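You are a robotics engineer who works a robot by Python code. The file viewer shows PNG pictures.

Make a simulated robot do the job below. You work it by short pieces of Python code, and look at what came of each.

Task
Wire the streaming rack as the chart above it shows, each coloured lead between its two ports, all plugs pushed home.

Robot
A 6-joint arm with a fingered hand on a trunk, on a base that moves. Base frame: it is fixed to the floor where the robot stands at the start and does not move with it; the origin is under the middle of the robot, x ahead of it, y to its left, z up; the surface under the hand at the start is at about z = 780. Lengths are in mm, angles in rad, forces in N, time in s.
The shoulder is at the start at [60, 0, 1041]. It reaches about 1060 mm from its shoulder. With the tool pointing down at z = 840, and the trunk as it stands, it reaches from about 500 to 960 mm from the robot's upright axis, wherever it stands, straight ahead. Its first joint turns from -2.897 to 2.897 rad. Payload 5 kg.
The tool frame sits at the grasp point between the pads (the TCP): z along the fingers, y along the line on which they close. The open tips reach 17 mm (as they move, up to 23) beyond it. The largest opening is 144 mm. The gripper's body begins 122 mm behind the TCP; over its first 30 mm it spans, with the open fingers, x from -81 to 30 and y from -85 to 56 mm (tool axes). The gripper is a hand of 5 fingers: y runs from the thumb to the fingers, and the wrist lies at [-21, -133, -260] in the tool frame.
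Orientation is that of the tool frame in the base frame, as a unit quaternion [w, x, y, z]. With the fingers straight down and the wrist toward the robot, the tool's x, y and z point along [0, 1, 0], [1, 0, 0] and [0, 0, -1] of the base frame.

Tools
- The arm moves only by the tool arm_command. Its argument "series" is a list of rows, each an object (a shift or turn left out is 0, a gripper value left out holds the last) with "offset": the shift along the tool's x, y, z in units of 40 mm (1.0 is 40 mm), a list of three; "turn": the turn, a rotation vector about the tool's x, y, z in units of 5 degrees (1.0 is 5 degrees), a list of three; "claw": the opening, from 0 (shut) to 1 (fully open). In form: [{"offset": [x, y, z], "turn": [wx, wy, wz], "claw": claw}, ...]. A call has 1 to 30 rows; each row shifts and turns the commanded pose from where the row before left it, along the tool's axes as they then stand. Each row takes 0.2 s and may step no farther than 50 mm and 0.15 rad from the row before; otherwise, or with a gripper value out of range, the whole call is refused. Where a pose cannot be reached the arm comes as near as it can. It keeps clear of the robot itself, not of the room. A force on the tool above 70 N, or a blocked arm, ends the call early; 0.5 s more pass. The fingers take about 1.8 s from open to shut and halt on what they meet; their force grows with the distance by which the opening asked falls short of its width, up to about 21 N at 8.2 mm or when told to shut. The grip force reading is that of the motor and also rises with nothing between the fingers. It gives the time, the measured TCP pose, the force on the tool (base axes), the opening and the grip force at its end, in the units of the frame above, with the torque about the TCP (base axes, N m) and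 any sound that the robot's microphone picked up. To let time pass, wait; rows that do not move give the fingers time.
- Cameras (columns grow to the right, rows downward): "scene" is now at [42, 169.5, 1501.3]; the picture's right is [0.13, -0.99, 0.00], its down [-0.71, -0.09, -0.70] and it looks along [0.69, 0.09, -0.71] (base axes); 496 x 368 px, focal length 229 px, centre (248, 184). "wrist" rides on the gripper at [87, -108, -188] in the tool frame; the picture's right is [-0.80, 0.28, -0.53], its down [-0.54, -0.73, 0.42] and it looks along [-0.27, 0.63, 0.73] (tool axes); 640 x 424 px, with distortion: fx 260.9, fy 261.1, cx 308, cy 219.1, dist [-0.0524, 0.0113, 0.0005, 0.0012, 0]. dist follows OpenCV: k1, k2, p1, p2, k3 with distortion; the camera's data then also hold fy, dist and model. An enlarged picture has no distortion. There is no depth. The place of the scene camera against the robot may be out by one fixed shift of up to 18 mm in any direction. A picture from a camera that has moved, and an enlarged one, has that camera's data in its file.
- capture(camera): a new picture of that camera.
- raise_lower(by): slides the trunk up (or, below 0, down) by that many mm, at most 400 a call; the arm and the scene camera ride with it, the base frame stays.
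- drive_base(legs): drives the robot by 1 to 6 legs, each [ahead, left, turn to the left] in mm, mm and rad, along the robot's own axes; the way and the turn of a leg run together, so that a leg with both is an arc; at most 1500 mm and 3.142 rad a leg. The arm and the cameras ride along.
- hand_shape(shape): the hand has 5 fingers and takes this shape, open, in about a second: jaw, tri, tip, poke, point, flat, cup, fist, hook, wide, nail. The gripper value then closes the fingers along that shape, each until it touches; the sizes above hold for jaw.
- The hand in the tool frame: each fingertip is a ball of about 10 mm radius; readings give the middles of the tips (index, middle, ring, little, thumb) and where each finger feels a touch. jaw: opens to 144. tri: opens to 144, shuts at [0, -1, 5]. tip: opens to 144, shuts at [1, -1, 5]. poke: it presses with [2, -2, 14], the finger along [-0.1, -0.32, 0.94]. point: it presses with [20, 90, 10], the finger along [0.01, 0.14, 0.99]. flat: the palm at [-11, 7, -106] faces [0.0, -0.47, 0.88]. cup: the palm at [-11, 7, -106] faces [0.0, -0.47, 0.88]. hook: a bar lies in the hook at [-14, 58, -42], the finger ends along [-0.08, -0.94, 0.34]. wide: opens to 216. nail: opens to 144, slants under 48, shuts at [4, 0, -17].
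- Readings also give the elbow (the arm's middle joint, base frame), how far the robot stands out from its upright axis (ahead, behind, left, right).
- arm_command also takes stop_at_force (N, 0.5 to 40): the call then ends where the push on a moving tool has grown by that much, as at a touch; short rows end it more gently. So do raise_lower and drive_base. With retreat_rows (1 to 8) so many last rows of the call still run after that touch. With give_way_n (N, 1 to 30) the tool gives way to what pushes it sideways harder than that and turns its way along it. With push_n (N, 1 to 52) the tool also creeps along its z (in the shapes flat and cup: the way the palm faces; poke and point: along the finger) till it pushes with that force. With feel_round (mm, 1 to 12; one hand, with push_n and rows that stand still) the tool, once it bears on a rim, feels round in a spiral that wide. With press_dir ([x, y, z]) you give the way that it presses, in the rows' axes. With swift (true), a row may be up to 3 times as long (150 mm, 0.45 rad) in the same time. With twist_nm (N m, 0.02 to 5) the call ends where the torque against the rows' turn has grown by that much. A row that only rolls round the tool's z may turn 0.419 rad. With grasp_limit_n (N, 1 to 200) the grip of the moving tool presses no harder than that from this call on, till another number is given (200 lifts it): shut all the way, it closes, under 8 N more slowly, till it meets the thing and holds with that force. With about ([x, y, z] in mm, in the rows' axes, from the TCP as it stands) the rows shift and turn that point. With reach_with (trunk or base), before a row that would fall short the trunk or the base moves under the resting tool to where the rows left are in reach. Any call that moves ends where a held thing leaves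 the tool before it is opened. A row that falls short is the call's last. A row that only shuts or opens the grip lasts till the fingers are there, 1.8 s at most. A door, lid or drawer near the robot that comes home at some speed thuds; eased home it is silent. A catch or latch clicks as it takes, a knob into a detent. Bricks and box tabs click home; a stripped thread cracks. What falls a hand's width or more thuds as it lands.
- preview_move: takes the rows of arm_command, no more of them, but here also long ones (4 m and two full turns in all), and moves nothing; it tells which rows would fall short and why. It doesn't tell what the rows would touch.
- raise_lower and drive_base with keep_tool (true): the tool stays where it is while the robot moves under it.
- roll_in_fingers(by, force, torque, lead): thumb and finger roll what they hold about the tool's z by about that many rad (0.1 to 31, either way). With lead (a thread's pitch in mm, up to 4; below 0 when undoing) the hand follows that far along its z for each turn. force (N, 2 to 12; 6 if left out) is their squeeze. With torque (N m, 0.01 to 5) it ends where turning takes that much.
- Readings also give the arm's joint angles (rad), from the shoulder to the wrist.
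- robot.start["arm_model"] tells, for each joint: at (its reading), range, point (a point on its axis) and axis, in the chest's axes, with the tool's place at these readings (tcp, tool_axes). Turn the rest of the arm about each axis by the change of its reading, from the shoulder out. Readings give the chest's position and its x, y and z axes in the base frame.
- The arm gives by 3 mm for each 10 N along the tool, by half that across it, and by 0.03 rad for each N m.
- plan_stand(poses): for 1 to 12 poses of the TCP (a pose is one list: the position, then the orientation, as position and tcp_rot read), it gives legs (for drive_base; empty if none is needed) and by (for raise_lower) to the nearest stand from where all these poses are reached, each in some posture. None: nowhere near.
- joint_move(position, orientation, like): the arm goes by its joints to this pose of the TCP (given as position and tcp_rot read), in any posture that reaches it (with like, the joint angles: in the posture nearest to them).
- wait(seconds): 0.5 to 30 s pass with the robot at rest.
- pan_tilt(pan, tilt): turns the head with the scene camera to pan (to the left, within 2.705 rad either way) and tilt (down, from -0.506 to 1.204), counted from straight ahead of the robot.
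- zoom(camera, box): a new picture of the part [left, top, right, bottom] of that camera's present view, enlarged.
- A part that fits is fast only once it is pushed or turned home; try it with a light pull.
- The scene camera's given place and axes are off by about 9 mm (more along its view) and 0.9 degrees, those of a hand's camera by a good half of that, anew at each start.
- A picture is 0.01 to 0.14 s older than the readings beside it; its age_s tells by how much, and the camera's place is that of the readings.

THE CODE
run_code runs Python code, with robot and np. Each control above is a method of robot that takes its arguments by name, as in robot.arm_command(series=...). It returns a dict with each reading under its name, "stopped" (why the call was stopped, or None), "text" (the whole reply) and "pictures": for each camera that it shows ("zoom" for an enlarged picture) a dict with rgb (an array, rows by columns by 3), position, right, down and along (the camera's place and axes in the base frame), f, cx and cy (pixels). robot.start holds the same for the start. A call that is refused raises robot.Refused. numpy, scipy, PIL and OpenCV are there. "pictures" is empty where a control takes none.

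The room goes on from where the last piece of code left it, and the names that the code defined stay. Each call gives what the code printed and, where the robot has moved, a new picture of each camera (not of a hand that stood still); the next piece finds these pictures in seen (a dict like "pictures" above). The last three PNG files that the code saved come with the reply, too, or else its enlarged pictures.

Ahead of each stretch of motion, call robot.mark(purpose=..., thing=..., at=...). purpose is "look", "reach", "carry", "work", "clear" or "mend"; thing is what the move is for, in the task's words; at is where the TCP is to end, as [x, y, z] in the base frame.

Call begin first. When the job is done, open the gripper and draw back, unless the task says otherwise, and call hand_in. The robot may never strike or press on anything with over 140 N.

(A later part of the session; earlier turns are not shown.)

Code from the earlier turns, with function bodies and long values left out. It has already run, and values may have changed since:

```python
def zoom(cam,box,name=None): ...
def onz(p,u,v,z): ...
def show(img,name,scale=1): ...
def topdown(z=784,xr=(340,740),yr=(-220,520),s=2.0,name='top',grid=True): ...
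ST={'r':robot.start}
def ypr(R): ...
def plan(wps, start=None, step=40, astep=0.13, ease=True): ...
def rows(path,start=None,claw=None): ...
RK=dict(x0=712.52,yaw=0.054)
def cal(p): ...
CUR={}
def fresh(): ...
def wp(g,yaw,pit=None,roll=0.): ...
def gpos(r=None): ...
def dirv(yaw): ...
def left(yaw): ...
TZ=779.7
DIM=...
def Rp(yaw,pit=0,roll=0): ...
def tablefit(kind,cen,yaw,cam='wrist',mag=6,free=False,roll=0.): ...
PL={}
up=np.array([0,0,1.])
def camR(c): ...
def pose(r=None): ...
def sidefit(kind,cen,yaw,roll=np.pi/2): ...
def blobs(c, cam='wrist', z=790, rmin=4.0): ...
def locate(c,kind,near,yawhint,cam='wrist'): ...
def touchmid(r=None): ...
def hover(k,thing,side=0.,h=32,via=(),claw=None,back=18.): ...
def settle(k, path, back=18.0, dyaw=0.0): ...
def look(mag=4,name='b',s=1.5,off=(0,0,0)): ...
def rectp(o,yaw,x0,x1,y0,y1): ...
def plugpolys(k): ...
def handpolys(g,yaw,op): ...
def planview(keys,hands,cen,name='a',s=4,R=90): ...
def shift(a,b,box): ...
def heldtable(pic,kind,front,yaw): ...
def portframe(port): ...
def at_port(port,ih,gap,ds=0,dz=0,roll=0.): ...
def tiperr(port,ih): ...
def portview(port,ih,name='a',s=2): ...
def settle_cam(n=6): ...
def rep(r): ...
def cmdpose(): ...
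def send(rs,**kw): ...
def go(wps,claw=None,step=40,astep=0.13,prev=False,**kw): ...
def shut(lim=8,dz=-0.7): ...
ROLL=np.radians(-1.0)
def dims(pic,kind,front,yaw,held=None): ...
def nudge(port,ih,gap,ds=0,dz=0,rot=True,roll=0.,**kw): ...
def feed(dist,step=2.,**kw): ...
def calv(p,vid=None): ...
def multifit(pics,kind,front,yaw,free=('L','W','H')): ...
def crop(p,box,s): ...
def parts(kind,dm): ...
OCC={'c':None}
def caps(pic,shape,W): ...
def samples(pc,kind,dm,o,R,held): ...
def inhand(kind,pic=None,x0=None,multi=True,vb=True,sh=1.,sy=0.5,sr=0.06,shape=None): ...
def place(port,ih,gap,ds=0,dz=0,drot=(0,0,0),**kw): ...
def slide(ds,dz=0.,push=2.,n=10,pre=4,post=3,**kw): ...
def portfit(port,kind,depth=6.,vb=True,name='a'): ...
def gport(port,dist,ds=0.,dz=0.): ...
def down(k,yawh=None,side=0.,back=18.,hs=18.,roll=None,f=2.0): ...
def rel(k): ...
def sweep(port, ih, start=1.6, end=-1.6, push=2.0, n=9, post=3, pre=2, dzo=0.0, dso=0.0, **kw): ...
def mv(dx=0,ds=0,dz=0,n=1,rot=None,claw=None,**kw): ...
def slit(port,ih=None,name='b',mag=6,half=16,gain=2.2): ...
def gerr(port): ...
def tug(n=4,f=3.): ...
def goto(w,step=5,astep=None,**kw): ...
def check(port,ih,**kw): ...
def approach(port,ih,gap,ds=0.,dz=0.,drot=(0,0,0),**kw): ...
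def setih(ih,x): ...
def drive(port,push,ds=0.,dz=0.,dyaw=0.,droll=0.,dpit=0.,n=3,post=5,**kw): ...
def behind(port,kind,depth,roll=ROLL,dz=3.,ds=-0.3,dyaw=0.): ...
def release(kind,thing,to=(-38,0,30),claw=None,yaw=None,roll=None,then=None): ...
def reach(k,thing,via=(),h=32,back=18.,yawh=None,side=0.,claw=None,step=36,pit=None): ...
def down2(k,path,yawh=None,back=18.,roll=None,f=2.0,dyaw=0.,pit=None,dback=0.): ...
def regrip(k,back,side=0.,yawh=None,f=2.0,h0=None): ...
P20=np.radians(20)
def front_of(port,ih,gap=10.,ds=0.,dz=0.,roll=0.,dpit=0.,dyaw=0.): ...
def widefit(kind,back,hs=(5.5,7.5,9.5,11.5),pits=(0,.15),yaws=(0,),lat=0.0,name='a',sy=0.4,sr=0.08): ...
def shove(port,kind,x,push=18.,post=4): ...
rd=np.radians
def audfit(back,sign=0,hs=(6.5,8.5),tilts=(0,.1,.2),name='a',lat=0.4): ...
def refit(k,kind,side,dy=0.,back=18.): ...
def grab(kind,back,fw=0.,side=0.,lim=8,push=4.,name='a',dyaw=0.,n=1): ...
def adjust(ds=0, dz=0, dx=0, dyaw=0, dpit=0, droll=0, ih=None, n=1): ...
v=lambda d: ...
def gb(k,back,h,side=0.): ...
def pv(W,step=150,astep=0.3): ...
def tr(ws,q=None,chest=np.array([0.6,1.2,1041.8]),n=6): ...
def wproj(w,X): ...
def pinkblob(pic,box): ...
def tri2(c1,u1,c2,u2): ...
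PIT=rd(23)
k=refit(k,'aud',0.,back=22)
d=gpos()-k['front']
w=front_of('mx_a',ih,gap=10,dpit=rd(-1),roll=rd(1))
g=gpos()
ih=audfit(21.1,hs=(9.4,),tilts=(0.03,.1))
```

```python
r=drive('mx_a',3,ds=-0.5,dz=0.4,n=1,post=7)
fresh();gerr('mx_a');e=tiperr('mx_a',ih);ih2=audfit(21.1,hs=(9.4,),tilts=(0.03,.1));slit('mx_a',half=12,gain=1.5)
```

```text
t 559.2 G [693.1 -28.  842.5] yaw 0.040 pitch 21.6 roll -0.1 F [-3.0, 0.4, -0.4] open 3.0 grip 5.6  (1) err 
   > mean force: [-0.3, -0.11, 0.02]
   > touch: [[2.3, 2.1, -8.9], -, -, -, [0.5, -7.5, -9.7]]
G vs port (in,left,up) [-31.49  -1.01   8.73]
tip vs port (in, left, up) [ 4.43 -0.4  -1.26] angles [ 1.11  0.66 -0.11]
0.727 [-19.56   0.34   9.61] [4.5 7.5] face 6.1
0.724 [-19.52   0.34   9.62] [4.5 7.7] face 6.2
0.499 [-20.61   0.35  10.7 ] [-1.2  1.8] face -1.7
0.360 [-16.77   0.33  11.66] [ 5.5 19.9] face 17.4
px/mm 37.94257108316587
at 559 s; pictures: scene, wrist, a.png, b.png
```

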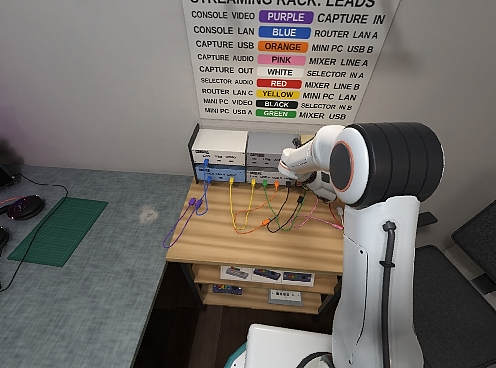

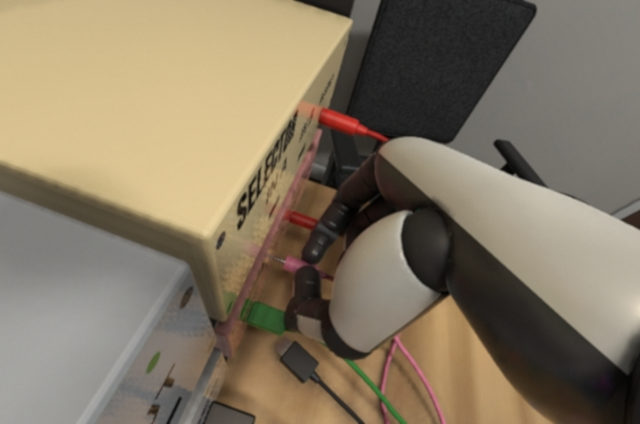

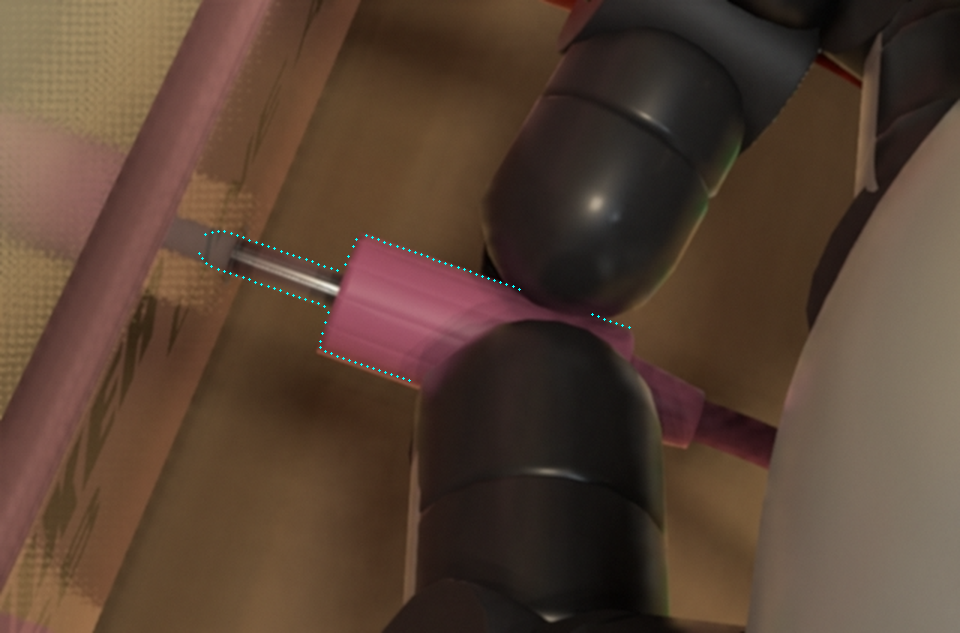

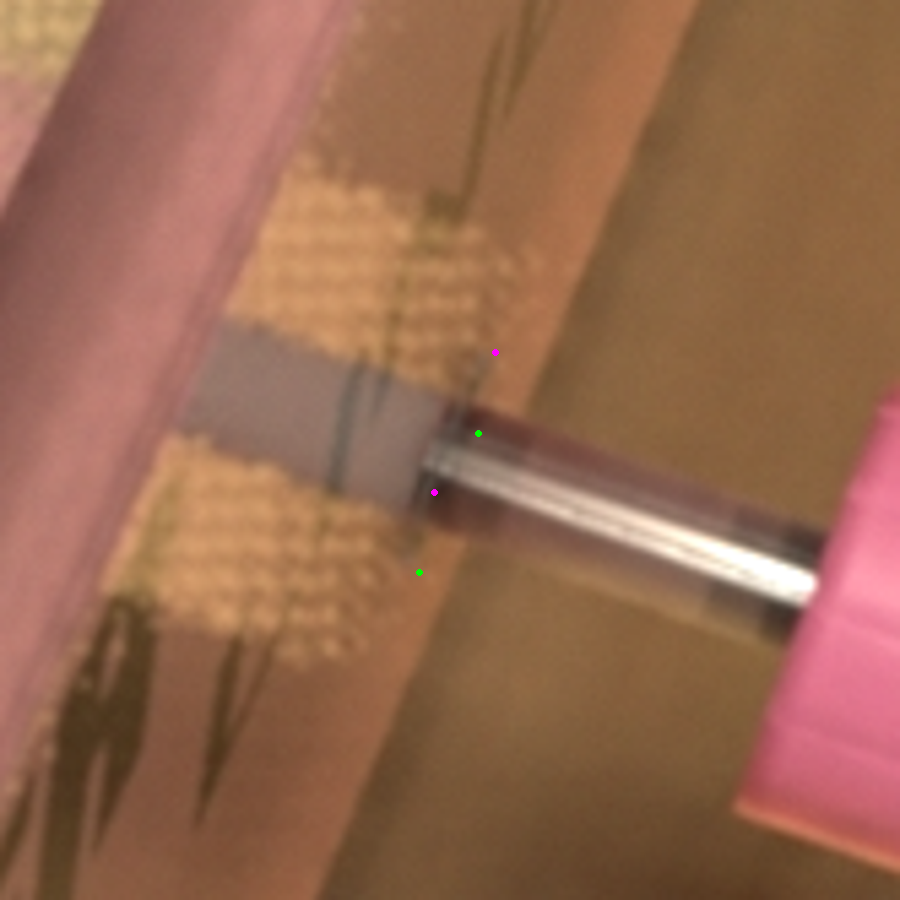

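```python
r=drive('mx_a',7,ds=0.3,dz=-0.3,n=2,post=4,grasp_limit_n=14)
fresh();gerr('mx_a');x=portfit('mx_a','aud',7);print(ST['r']['torque'])
```

```text
t 560.6 G [697.2 -28.8 843.1] yaw 0.039 pitch 21.7 roll -0.0 F [-3.2, 0.2, 0.1] open 2.1 grip 14.5  (1) err 
   > mean force: [-2.93, 0.38, 0.28]
   > touch: [[0.7, 3.9, -8.0], -, -, -, [-0.4, -7.2, -8.3]]
G vs port (in,left,up) [-27.37  -1.97   9.33]
in port: depth 7.4 of 14.0, left -0.5 up 0.6 deg [ 0.79 -1.02  0.04] good 0.85
[-0.01, -0.03, 0.04]
at 561 s; pictures: scene, wrist, a.png
```

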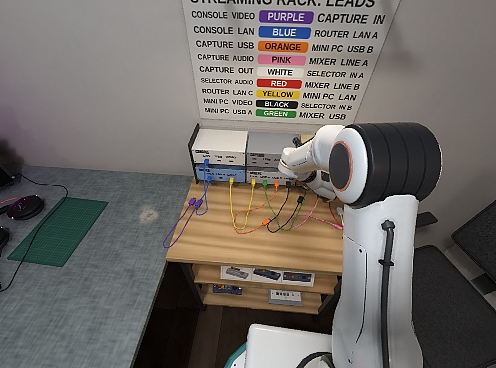

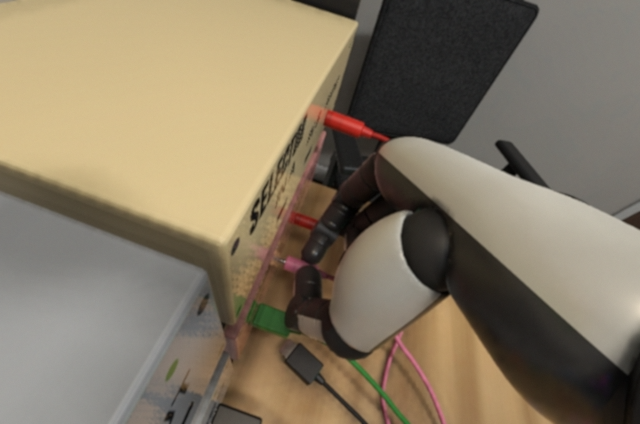

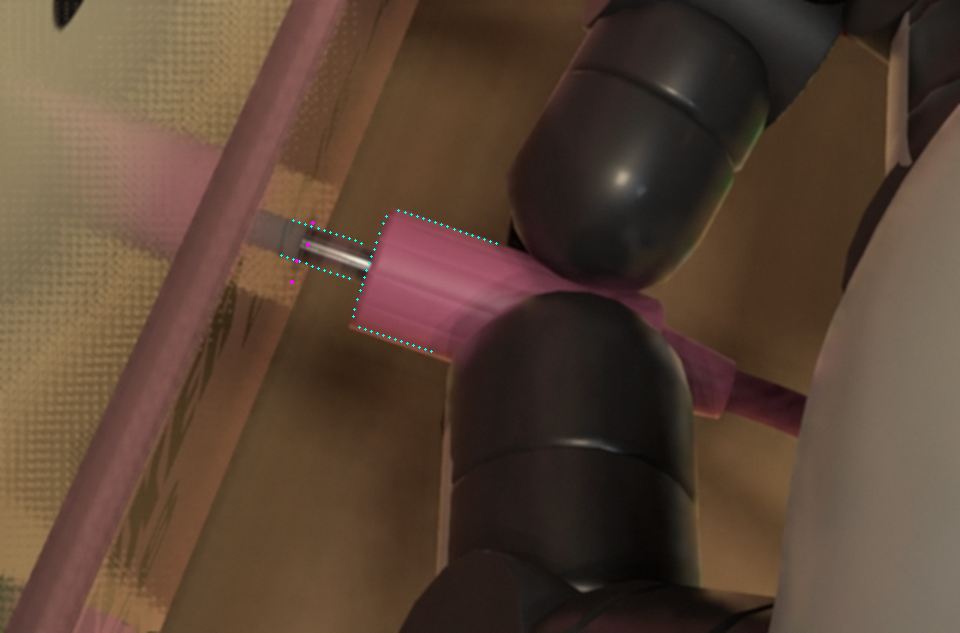

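```python
r=drive('mx_a',13,ds=1.0,dz=0.,droll=rd(1.5),n=2,post=4)
fresh();gerr('mx_a');x=portfit('mx_a','aud',11);print(ST['r']['torque'])
```

```text
t 562.0 G [701.5 -27.7 841.9] yaw 0.038 pitch 21.7 roll 1.6 F [-7.2, -0.3, 0.8] open 2.0 grip 14.0  (1) err 
   > mean force: [-8.02, -0.65, 0.25]
   > touch: [[1.1, 3.5, -9.3], -, -, -, [0.1, -6.2, -9.4]]
G vs port (in,left,up) [-23.06  -1.1    8.12]
in port: depth 9.5 of 14.0, left 0.0 up 0.3 deg [-0.33 -0.54  0.08] good 0.75
[0.04, -0.07, 0.04]
at 562 s; pictures: scene, wrist, a.png
```

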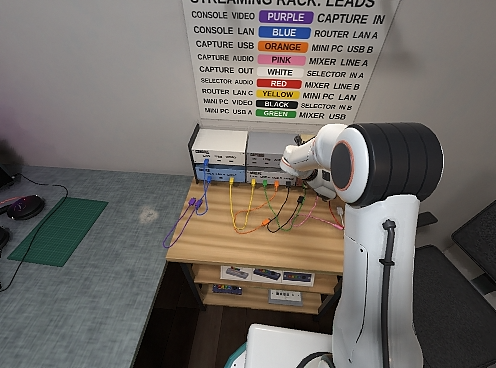

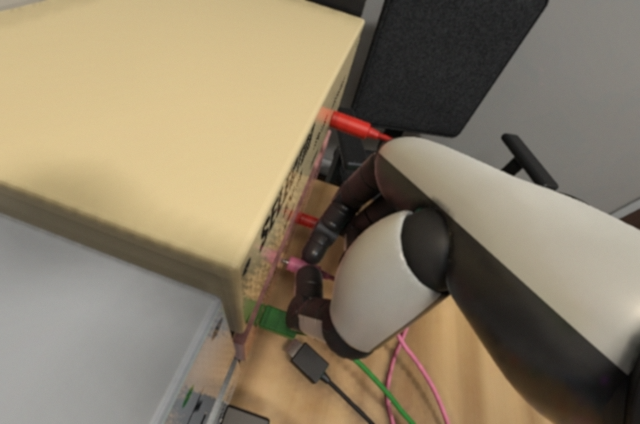

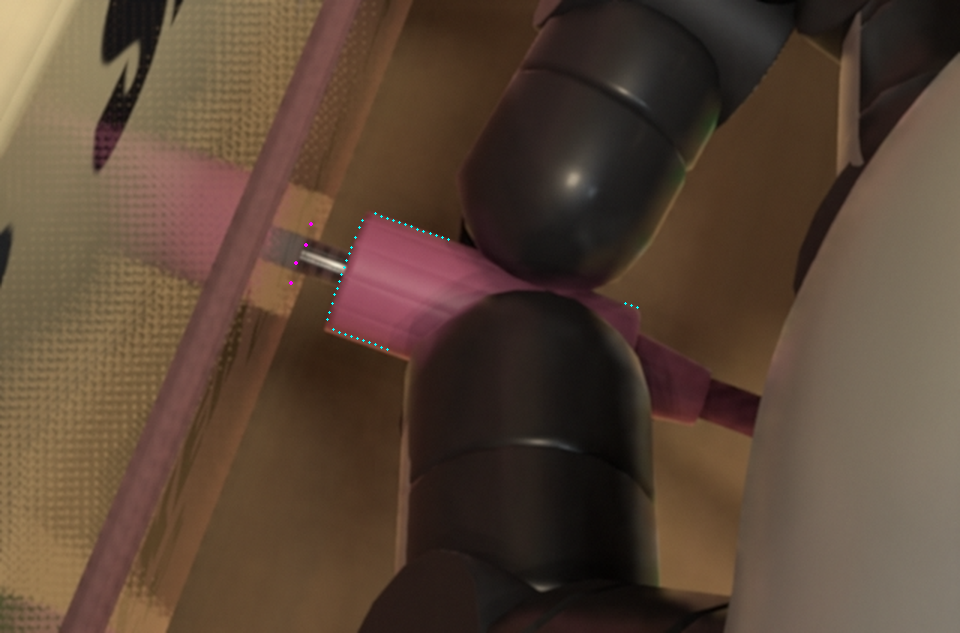

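```python
r=drive('mx_a',16,ds=0.3,dz=0.,n=1,post=3,grasp_limit_n=200)
fresh();gerr('mx_a');x=portfit('mx_a','aud',12);print(ST['r']['torque'])
```

```text
t 563.1 G [707.4 -26.8 841.6] yaw 0.039 pitch 21.8 roll 1.7 F [-9.0, 0.1, 1.4] open 1.8 grip 21.3  (1) err 
   > mean force: [-9.53, -0.35, 0.72]
   > touch: [[1.2, 3.9, -9.0], -, -, -, [-0.2, -6.1, -9.0]]
   > heard: snap
G vs port (in,left,up) [-17.14  -0.54   7.88]
in port: depth 14.7 of 14.0, left 0.3 up 0.1 deg [-0.91 -0.15  0.07] good 0.76
[0.08, -0.06, 0.03]
at 563 s; pictures: scene, wrist, a.png
```

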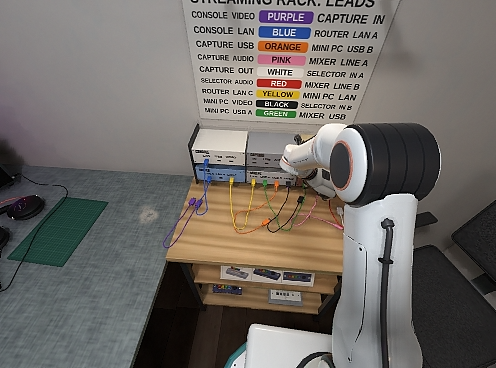

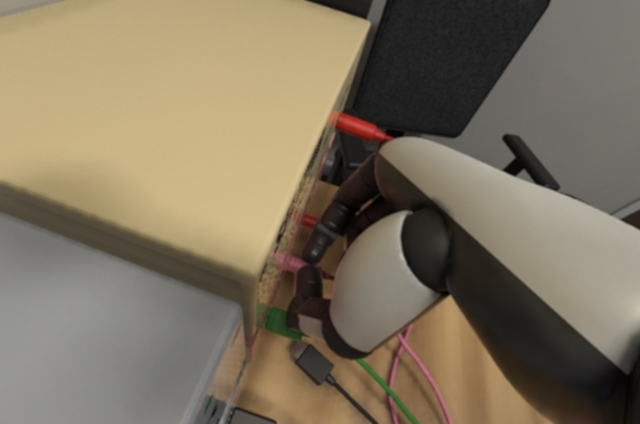

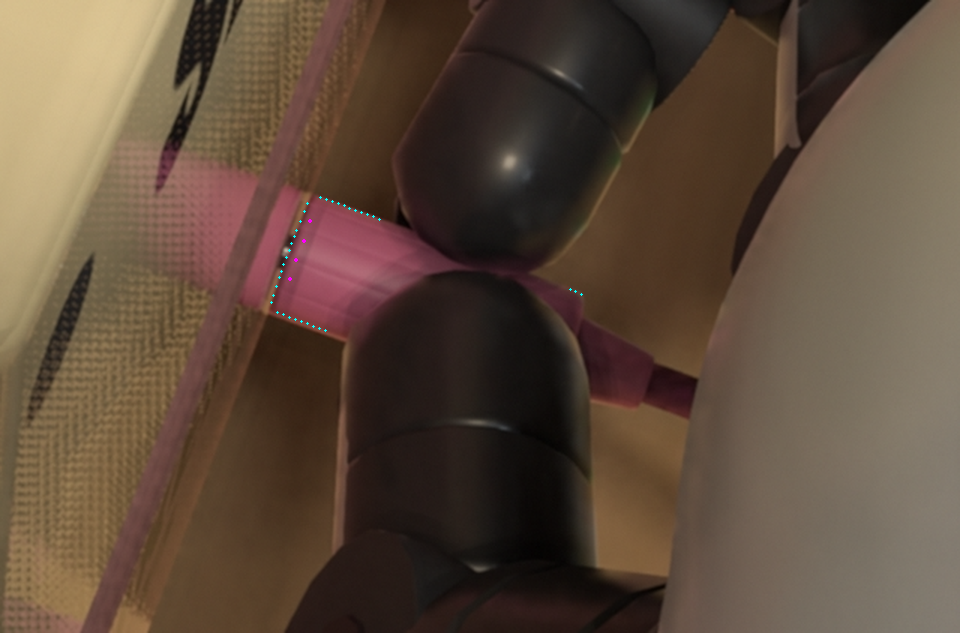

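```python
def letgo(thing,end,claw,rise=3.,k=0.36):
    F=-np.array(ST['r']['contact_force'])@dirv(RK['yaw']);unload=max(k*F-0.5,0)
    robot.mark(purpose='clear',thing=thing,at=[float(x) for x in end])
    R=pose()[1];ST['cmd']=None;Rr=Rp(RK['yaw']);v=lambda d:[float(x) for x in R.T@(Rr@np.array(d,float))/40];c=claw/144
    send([{'offset':v([-unload*0.8,0,0])},{'offset':v([-unload*0.2,0,0]),'claw':c},{'offset':v([0,0,rise*.3]),'claw':c},{'offset':v([0,0,rise*.7]),'claw':c}],grasp_limit_n=14)
    ST['cmd']=None;return gpos(),ypr(pose()[1])
g0,a=letgo('pink plug in the mixer',wp([650,-30,868],0.05,P20)[0],13)
PIT=rd(15)
W=[wp(g0+[-5,0,14],a[0],a[1],0.),wp([655,-30,866],0.05,P20,roll=0.),wp([585,-42,830],0.0,PIT,roll=0.)]
r=go(W,step=22,astep=0.1)
fresh();topdown(xr=(400,740),yr=(-200,240),s=2.4,name='a');x=portfit('mx_a','aud',14,name='b');x=portfit('mx_usb','usb',9,name='c')
```

```text
t 565.2 G [706.1 -25.  846.5] yaw 0.038 pitch 21.6 roll 1.6 F [-0.8, 0.6, 1.8] open 13.4 grip 0.0  (1) err [1.4 2.  1.9]
   > touch: [[-1.2, 46.2, -12.6], -, -, -, -]
t 567.2 G [585.  -43.9 826.9] yaw 0.006 pitch 15.5 roll -0.1 F [-0.5, -0.8, 0.0] open 13.5 grip 0.0  (1) err [ 0.2 -1.9 -3.1]
in port: depth 11.7 of 14.0, left 0.7 up 1.1 deg [-2.41 -3.82  0.21] good 1.00
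in port: depth 8.4 of 9.2, left 0.3 up -0.2 deg [-0.47 -0.43  0.08] good 1.00
at 567 s; pictures: scene, wrist, a.png, b.png, c.png
```

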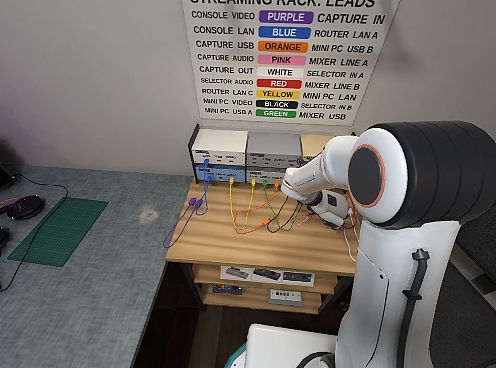

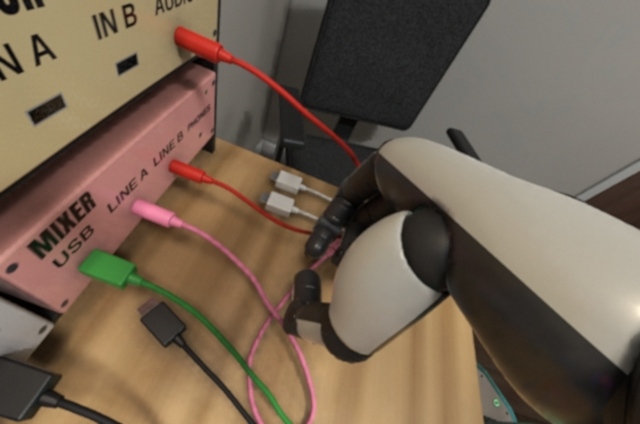

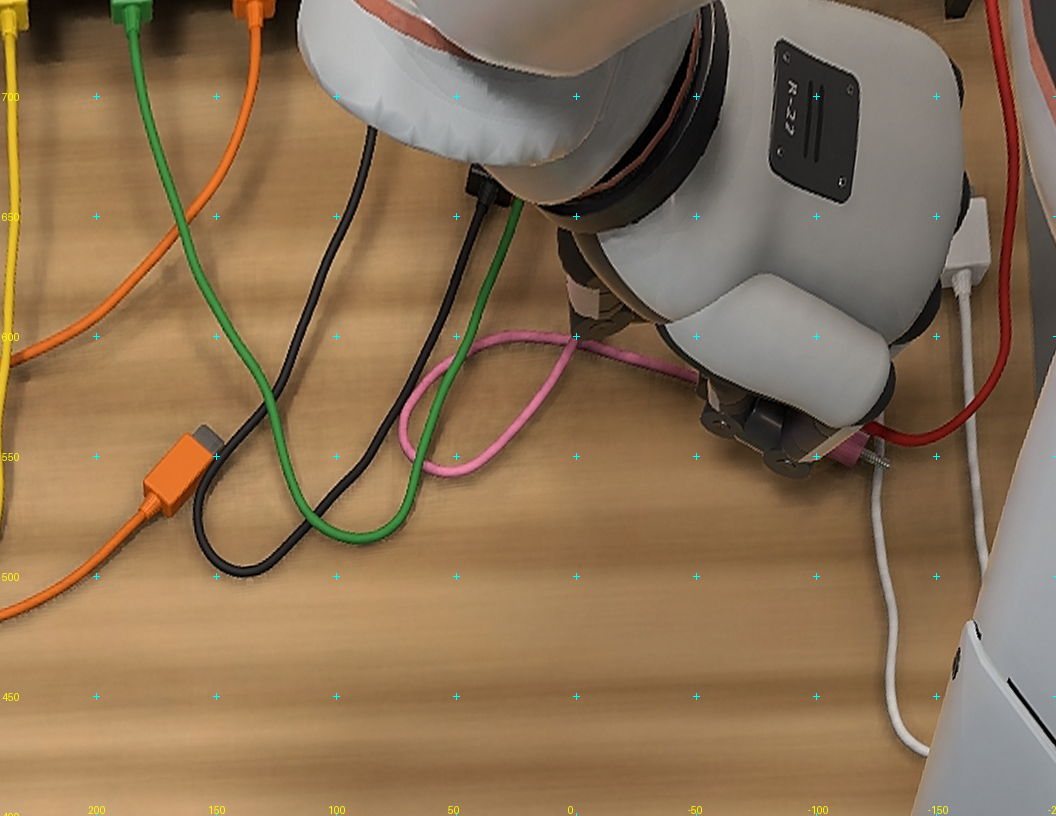

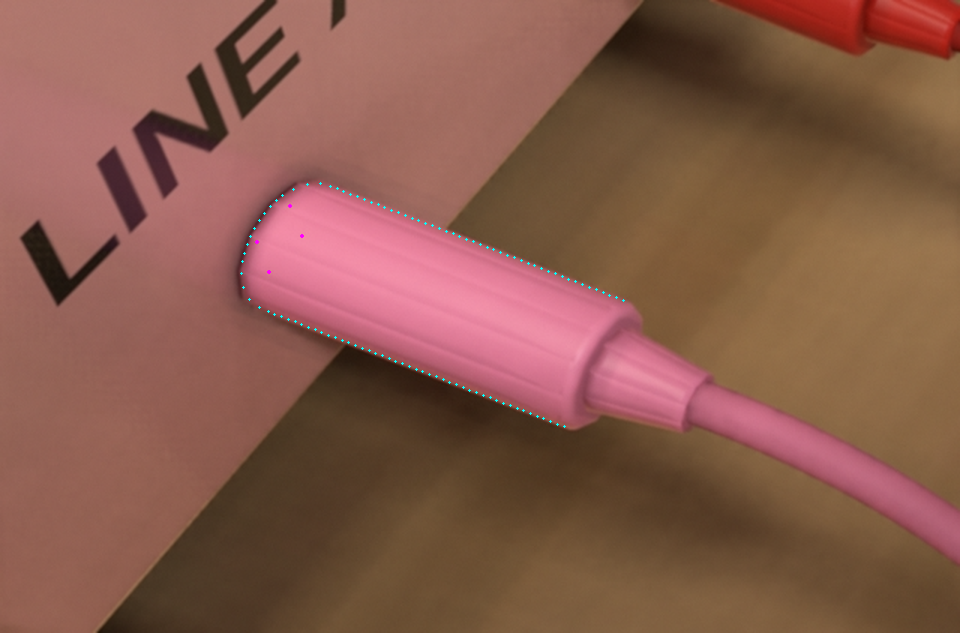

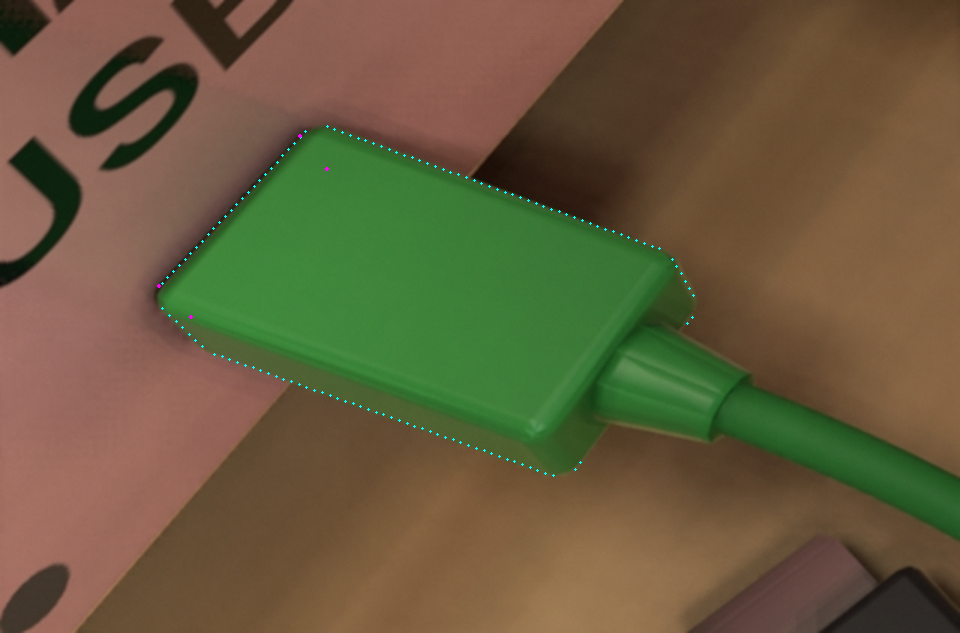

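```python
c=cal(CUR['wrist']);print([np.round(onz(c,*uv,TZ+2.2),1) for uv in[(292,290),(322,258),(330,250)]])
robot.mark(purpose='work',thing='loose pink end: slide it clear of the white and green leads',at=[470.,-25.,777.])
S=np.array([586.,-38.,TZ]);g=S-left(0.45)*10.5
r=go([wp(g+up*26,0.4,PIT,roll=rd(1)),wp(g+up*18,0.45,PIT,roll=rd(1))],step=12,astep=0.13,claw=0.001)
r=go([wp(g+up*9,0.45,PIT,roll=rd(1))],step=3,stop_at_force=1.5);print('height',gpos()[2]-TZ)
fresh();look(3,'a',1.5)
```

```text
[array([587.5, -36.5, 781.9]), array([569.1, -82.2, 781.9]), array([563.3, -95.6, 781.9])]
t 568.7 G [592.  -48.6 795.2] yaw 0.451 pitch 15.5 roll 0.9 F [-0.7, -0.6, 0.4] open 0.0 grip 14.0  (4) err [ 1.6 -1.1 -2.5]
t 572.7 G [591.1 -48.7 793.3] yaw 0.451 pitch 15.4 roll 1.1 F [-0.1, 0.5, 2.1] open 0.0 grip 13.7 STOP (2) err 
   > stopped in row 4: the force on the tool changed by as much as was asked
height 13.586130540085037
at 576 s; pictures: scene, wrist, a.png
```

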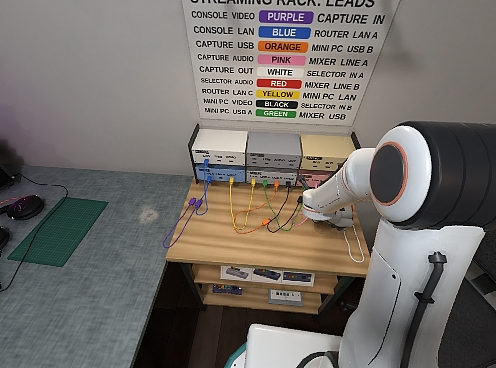

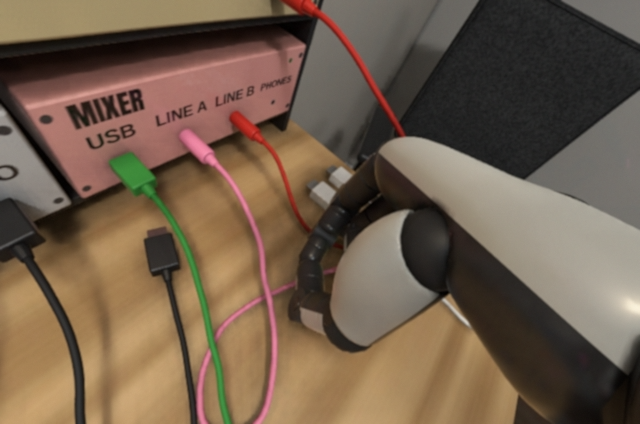

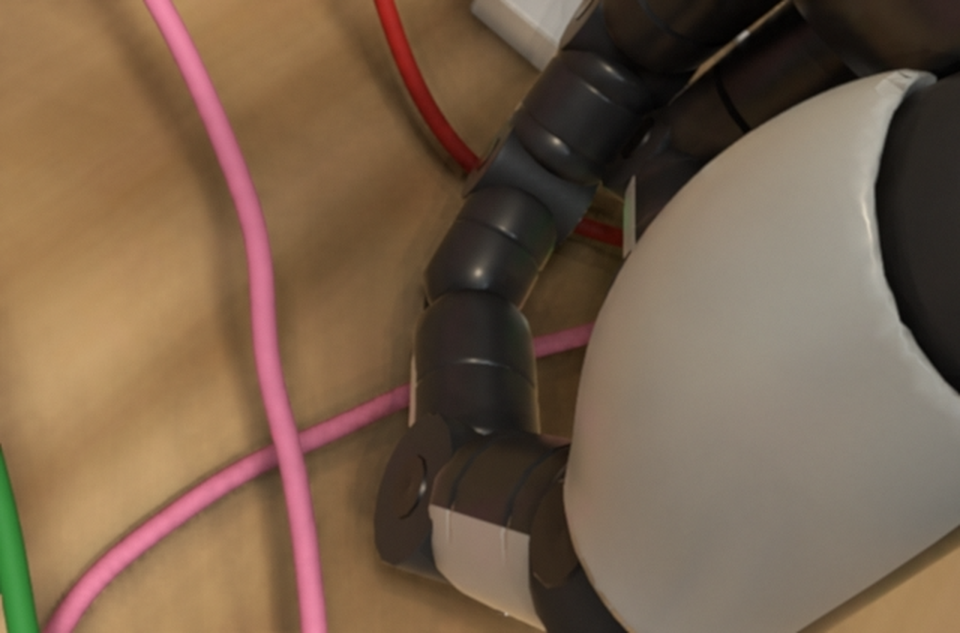

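```python
def drag(ws,push=2.5,step=10,astep=0.06):
    st=pose();ST['cmd']=None;rs=rows(plan(ws,start=st,step=step,astep=astep),start=st)
    return send(rs[:30],push_n=push,press_dir=[float(a) for a in -st[1].T@up])
g=gpos()
r=drag([wp(g+[-4,1,0],0.45,PIT,roll=rd(-3)),wp(g+[-55,10,0],0.3,PIT,roll=rd(-3))])
print('height',gpos()[2]-TZ);fresh();look(2.5,'a',1.5)
```

```text
t 579.6 G [535.8 -39.8 792.2] yaw 0.305 pitch 14.7 roll -3.1 F [1.8, -0.2, 4.7] open 0.0 grip 13.8  (2) err 
height 12.539828533775562
at 583 s; pictures: scene, wrist, a.png
```

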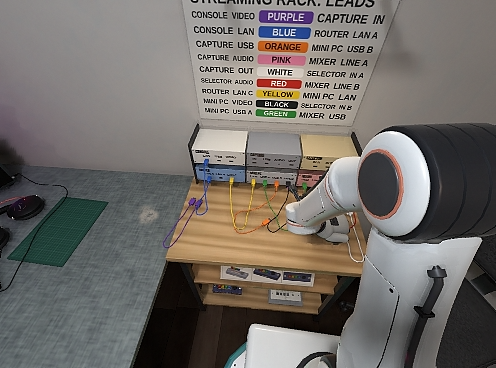

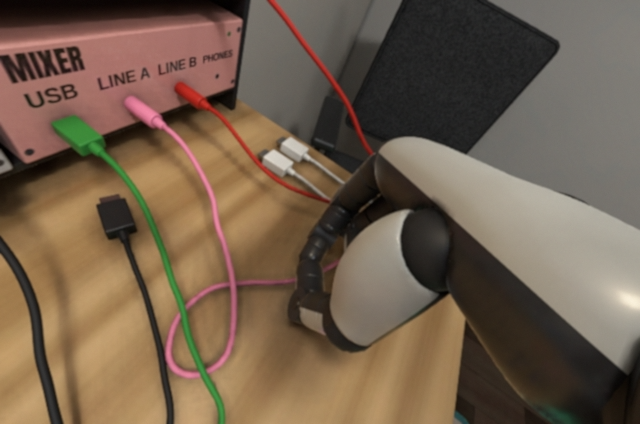

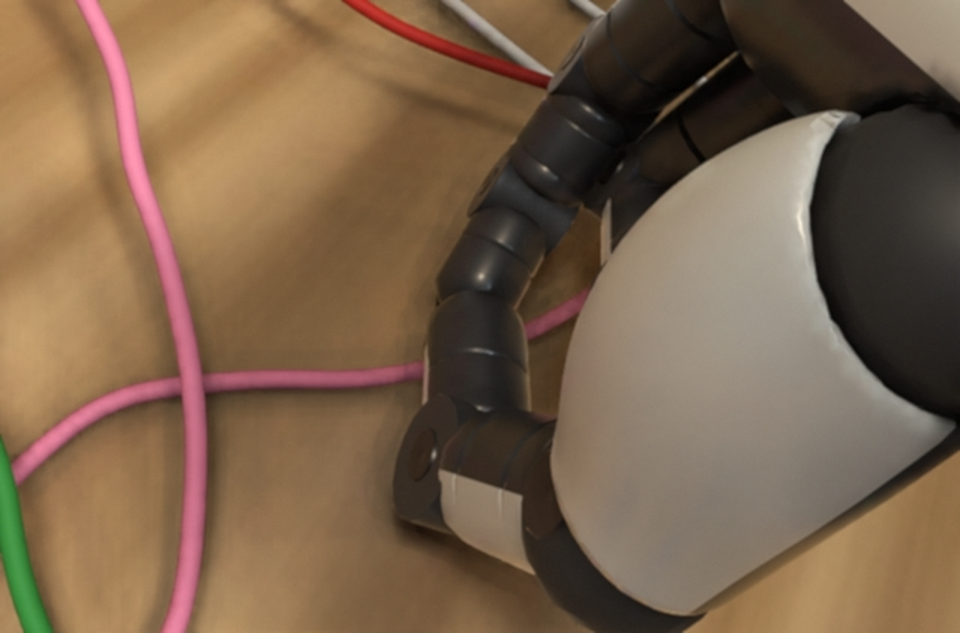

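```python
c=cal(CUR['wrist']);print([np.round(onz(c,*uv,TZ+2.2),1)[:2] for uv in[(235,283),(270,283),(294,280),(325,268),(336,263)]])
p=zoom('scene',[290,195,370,255]);show(p['rgb'],'a',2.0)
qc=np.array(ST['r']['joint angles']);ch=np.array(ST['r']['chest position']);print(qc)
for P,yh,pt in(([530,-35,792],0.8,10),([520,-20,792],1.1,5),([500,0,792],1.1,0),([500,20,792],0.9,0),([470,-10,792],0.3,10)):
    print(P,yh,pt,tr([wp(P,yh,rd(pt),roll=rd(-2))],chest=ch))
```

```text
[array([572.2,   8.8]), array([552.4,  -9.2]), array([539.2, -24.6]), array([524.6, -53. ]), array([519.3, -64.8])]
[-0.21  0.31  0.    2.38 -1.65  0.79  2.63]
[530, -35, 792] 0.8 10 (array([-0.05,  0.22,  0.  ,  2.49, -2.11,  0.47,  2.66]), np.float64(5.908511301820678e-13))
[520, -20, 792] 1.1 5 (array([-0.01,  0.19,  0.  ,  2.52, -2.4 ,  0.36,  2.67]), np.float64(2.178818714885364e-12))
[500, 0, 792] 1.1 0 (array([-0.14,  0.16,  0.  ,  2.54, -2.05,  0.46,  2.34]), np.float64(6.237254591948657e-11))
[500, 20, 792] 0.9 0 (array([-0.27,  0.2 ,  0.  ,  2.48, -1.7 ,  0.62,  2.2 ]), np.float64(5.264855676430555e-13))
[470, -10, 792] 0.3 10 (array([-0.33,  0.22,  0.  ,  2.49, -1.47,  0.85,  2.53]), np.float64(7.160503810217204e-13))
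at 585 s; pictures: a.png
```

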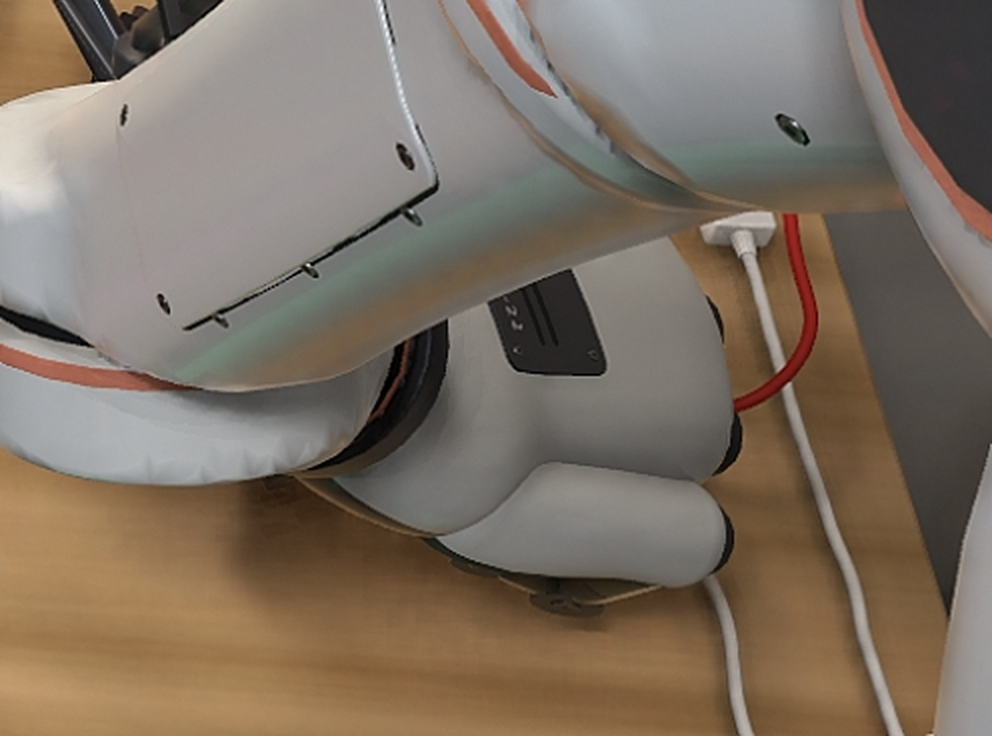

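```python
g=gpos();W=[wp([520,-25,g[2]],0.65,rd(6),roll=rd(-2)),wp([500,-8,g[2]],1.0,rd(0),roll=rd(-1))]
print(tr(W,chest=ch))
r=drag(W,astep=0.075)
print('height',gpos()[2]-TZ);fresh();look(2.0,'a',1.5)
c=cal(CUR['wrist'])
```

```text
(array([-0.14,  0.17,  0.  ,  2.51, -1.87,  0.49,  2.23]), np.float64(6.57728772087612e-12))
t 589.2 G [499.3  -6.8 792.5] yaw 0.995 pitch -0.2 roll -0.9 F [0.9, -1.3, 2.3] open 0.0 grip 14.4  (3) err 
height 12.814810247193122
at 593 s; pictures: scene, wrist, a.png
```

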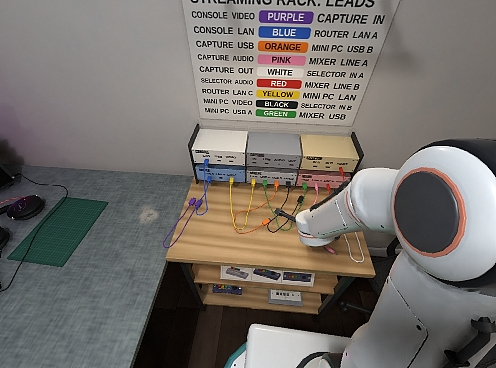

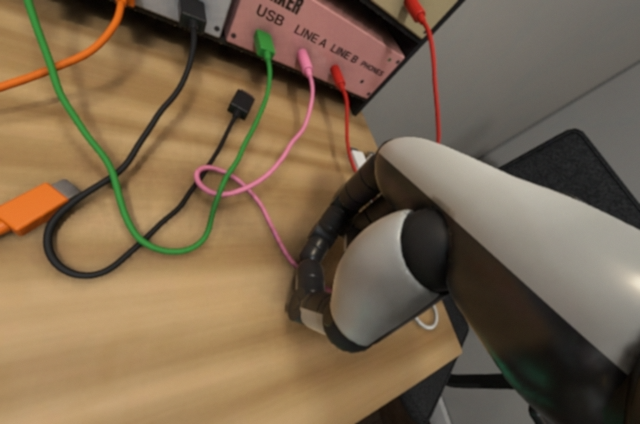

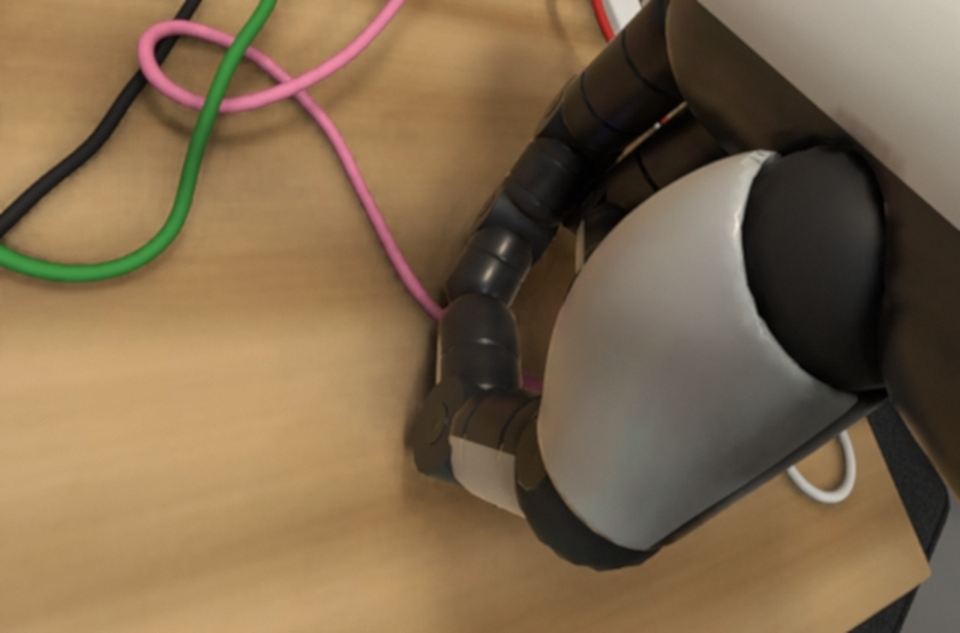

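```python
fresh();OCC['c']=None;cs=cal(CUR['scene'])
p=zoom('scene',[305,228,365,272]);show(p['rgb'],'b',1.8)
X=onz(cs,331,250,TZ+6);print(X)
k=tablefit('aud',X[:2],-2.4,cam='scene');show(np.array(k['im']),'a',1.5)
qc=np.array(ST['r']['joint angles']);ch=np.array(ST['r']['chest position']);print(qc,ch)
```

```text
[456.01 -67.27 785.7 ]
aud front [447.31 -77.33 785.45] yaw -2.140 pitch 0.2 roll -0.0 good 0.99
[-0.15  0.17  0.    2.51 -1.84  0.5   2.21] [   1.     0.2 1042.3]
at 597 s; pictures: b.png, a.png
```

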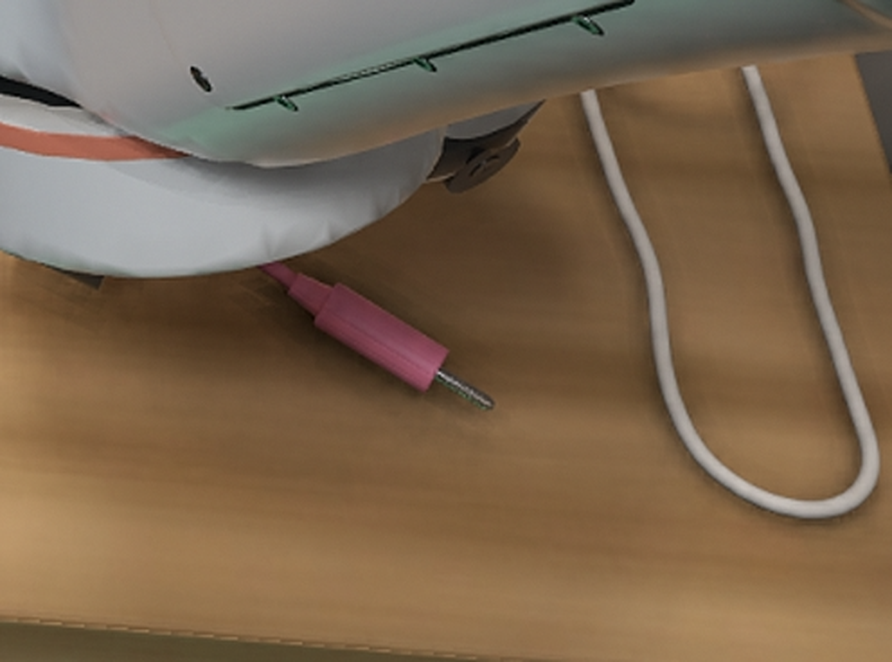

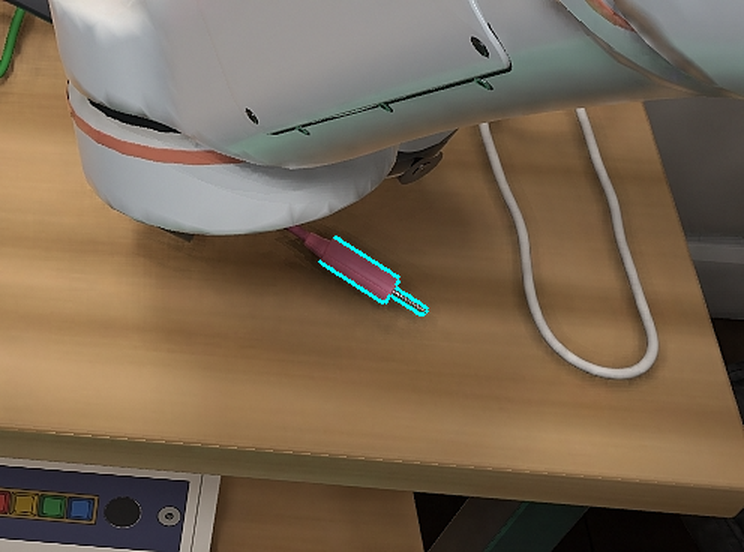

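```python
g=gb(k,14,11)
for yh,pt,ro in((1.0,0,-1),(1.0,-10,-1),(0.85,-10,2),(1.0,-20,0)):
    print('rev',yh,pt,ro,tr([wp(g,yh,rd(pt),roll=rd(ro))],chest=ch))
qm,e=tr([wp([490,-30,840],0.,rd(5),roll=ROLL),wp([470,-50,830],-1.2,rd(5),roll=ROLL)],chest=ch)
for yh,pt,ro in((-2.14,0,-2),(-2.0,5,-2),(-1.9,10,-2),(-1.9,20,-2),(-1.8,20,-1)):
    print('norm',yh,pt,ro,tr([wp(g,yh,rd(pt),roll=rd(ro))],qm,chest=ch))
```

```text
rev 1.0 0 -1 (array([ 0.04,  0.12,  0.  ,  2.57, -1.91,  0.39,  2.17]), np.float64(23.397246664104152))
rev 1.0 -10 -1 (array([-0.09,  0.14,  0.  ,  2.57, -1.77,  0.59,  1.95]), np.float64(5.375734363976009))
rev 0.85 -10 2 (array([-0.1 ,  0.15,  0.  ,  2.52, -1.52,  0.64,  1.82]), np.float64(5.461963929147264e-13))
rev 1.0 -20 0 (array([-0.18,  0.2 ,  0.  ,  2.5 , -1.62,  0.77,  1.7 ]), np.float64(4.434786356905186e-13))
norm -2.14 0 -2 (array([ 0.23,  0.62,  0.  ,  1.79, -0.29,  1.66,  2.87]), np.float64(1.0609478862757166e-12))
norm -2.0 5 -2 (array([ 0.15,  0.64,  0.  ,  1.76, -0.41,  1.7 ,  2.87]), np.float64(5.75181153922508e-13))
norm -1.9 10 -2 (array([ 0.09,  0.66,  0.  ,  1.75, -0.51,  1.73,  2.9 ]), np.float64(9.445950041206006e-12))
norm -1.9 20 -2 (array([ 0.03,  0.72,  0.  ,  1.69, -0.64,  1.82,  3.  ]), np.float64(7.990876111385815))
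norm -1.8 20 -1 (array([-0.01,  0.69,  0.  ,  1.74, -0.66,  1.76,  3.  ]), np.float64(4.272735437850979))
at 597 s; pictures: none, as the robot has not moved
```

```python
PIT=rd(4);PL['p1']=k;g0=gpos();ST['cmd']=None
via=[wp(g0+up*18,0.95,rd(0),roll=ROLL),wp([490,-30,835],0.,rd(4),roll=ROLL),wp([468,-52,826],-1.2,rd(4),roll=ROLL)]
def reach(k,thing,via=(),h=32,back=18.,yawh=None,side=0.,claw=None,step=36,pit=None,astep=0.14,roll=None):
    yaw=k['yaw'];yawh=yaw if yawh is None else yawh;g=k['front']-back*dirv(yaw)+left(yawh)*side;g[2]=TZ
    robot.mark(purpose='reach',thing=thing,at=[float(g[0]),float(g[1]),775.])
    r=go(list(via)+[wp(g+up*h,yawh,pit,roll=ROLL if roll is None else roll)],claw=claw or DIM[k['kind']]['W']+11,step=step,astep=astep)
    fresh();OCC['c']=None
    k2=tablefit(k['kind'],k['front']-14*dirv(k['yaw']),k['yaw']);rel(k2);show(np.array(k2['im']),'a',1.2)
    return k2
k=reach(k,'loose pink plug',via=via,h=29,back=14.,yawh=-2.05)
topdown(xr=(400,740),yr=(-200,240),s=2.2,name='b')
```

```text
t 601.9 G [454.6 -66.9 809.3] yaw -2.049 pitch 3.9 roll -0.9 F [-0.5, -1.1, -0.2] open 22.4 grip 0.1  (1) err [-0.2 -1.3  0.6]
aud front [446.72 -71.44 785.47] yaw -2.396 pitch 0.0 roll -0.0 good 0.51
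G vs plug: back 8.9 left 2.0 dyaw 0.347
at 602 s; pictures: scene, wrist, a.png, b.png
```

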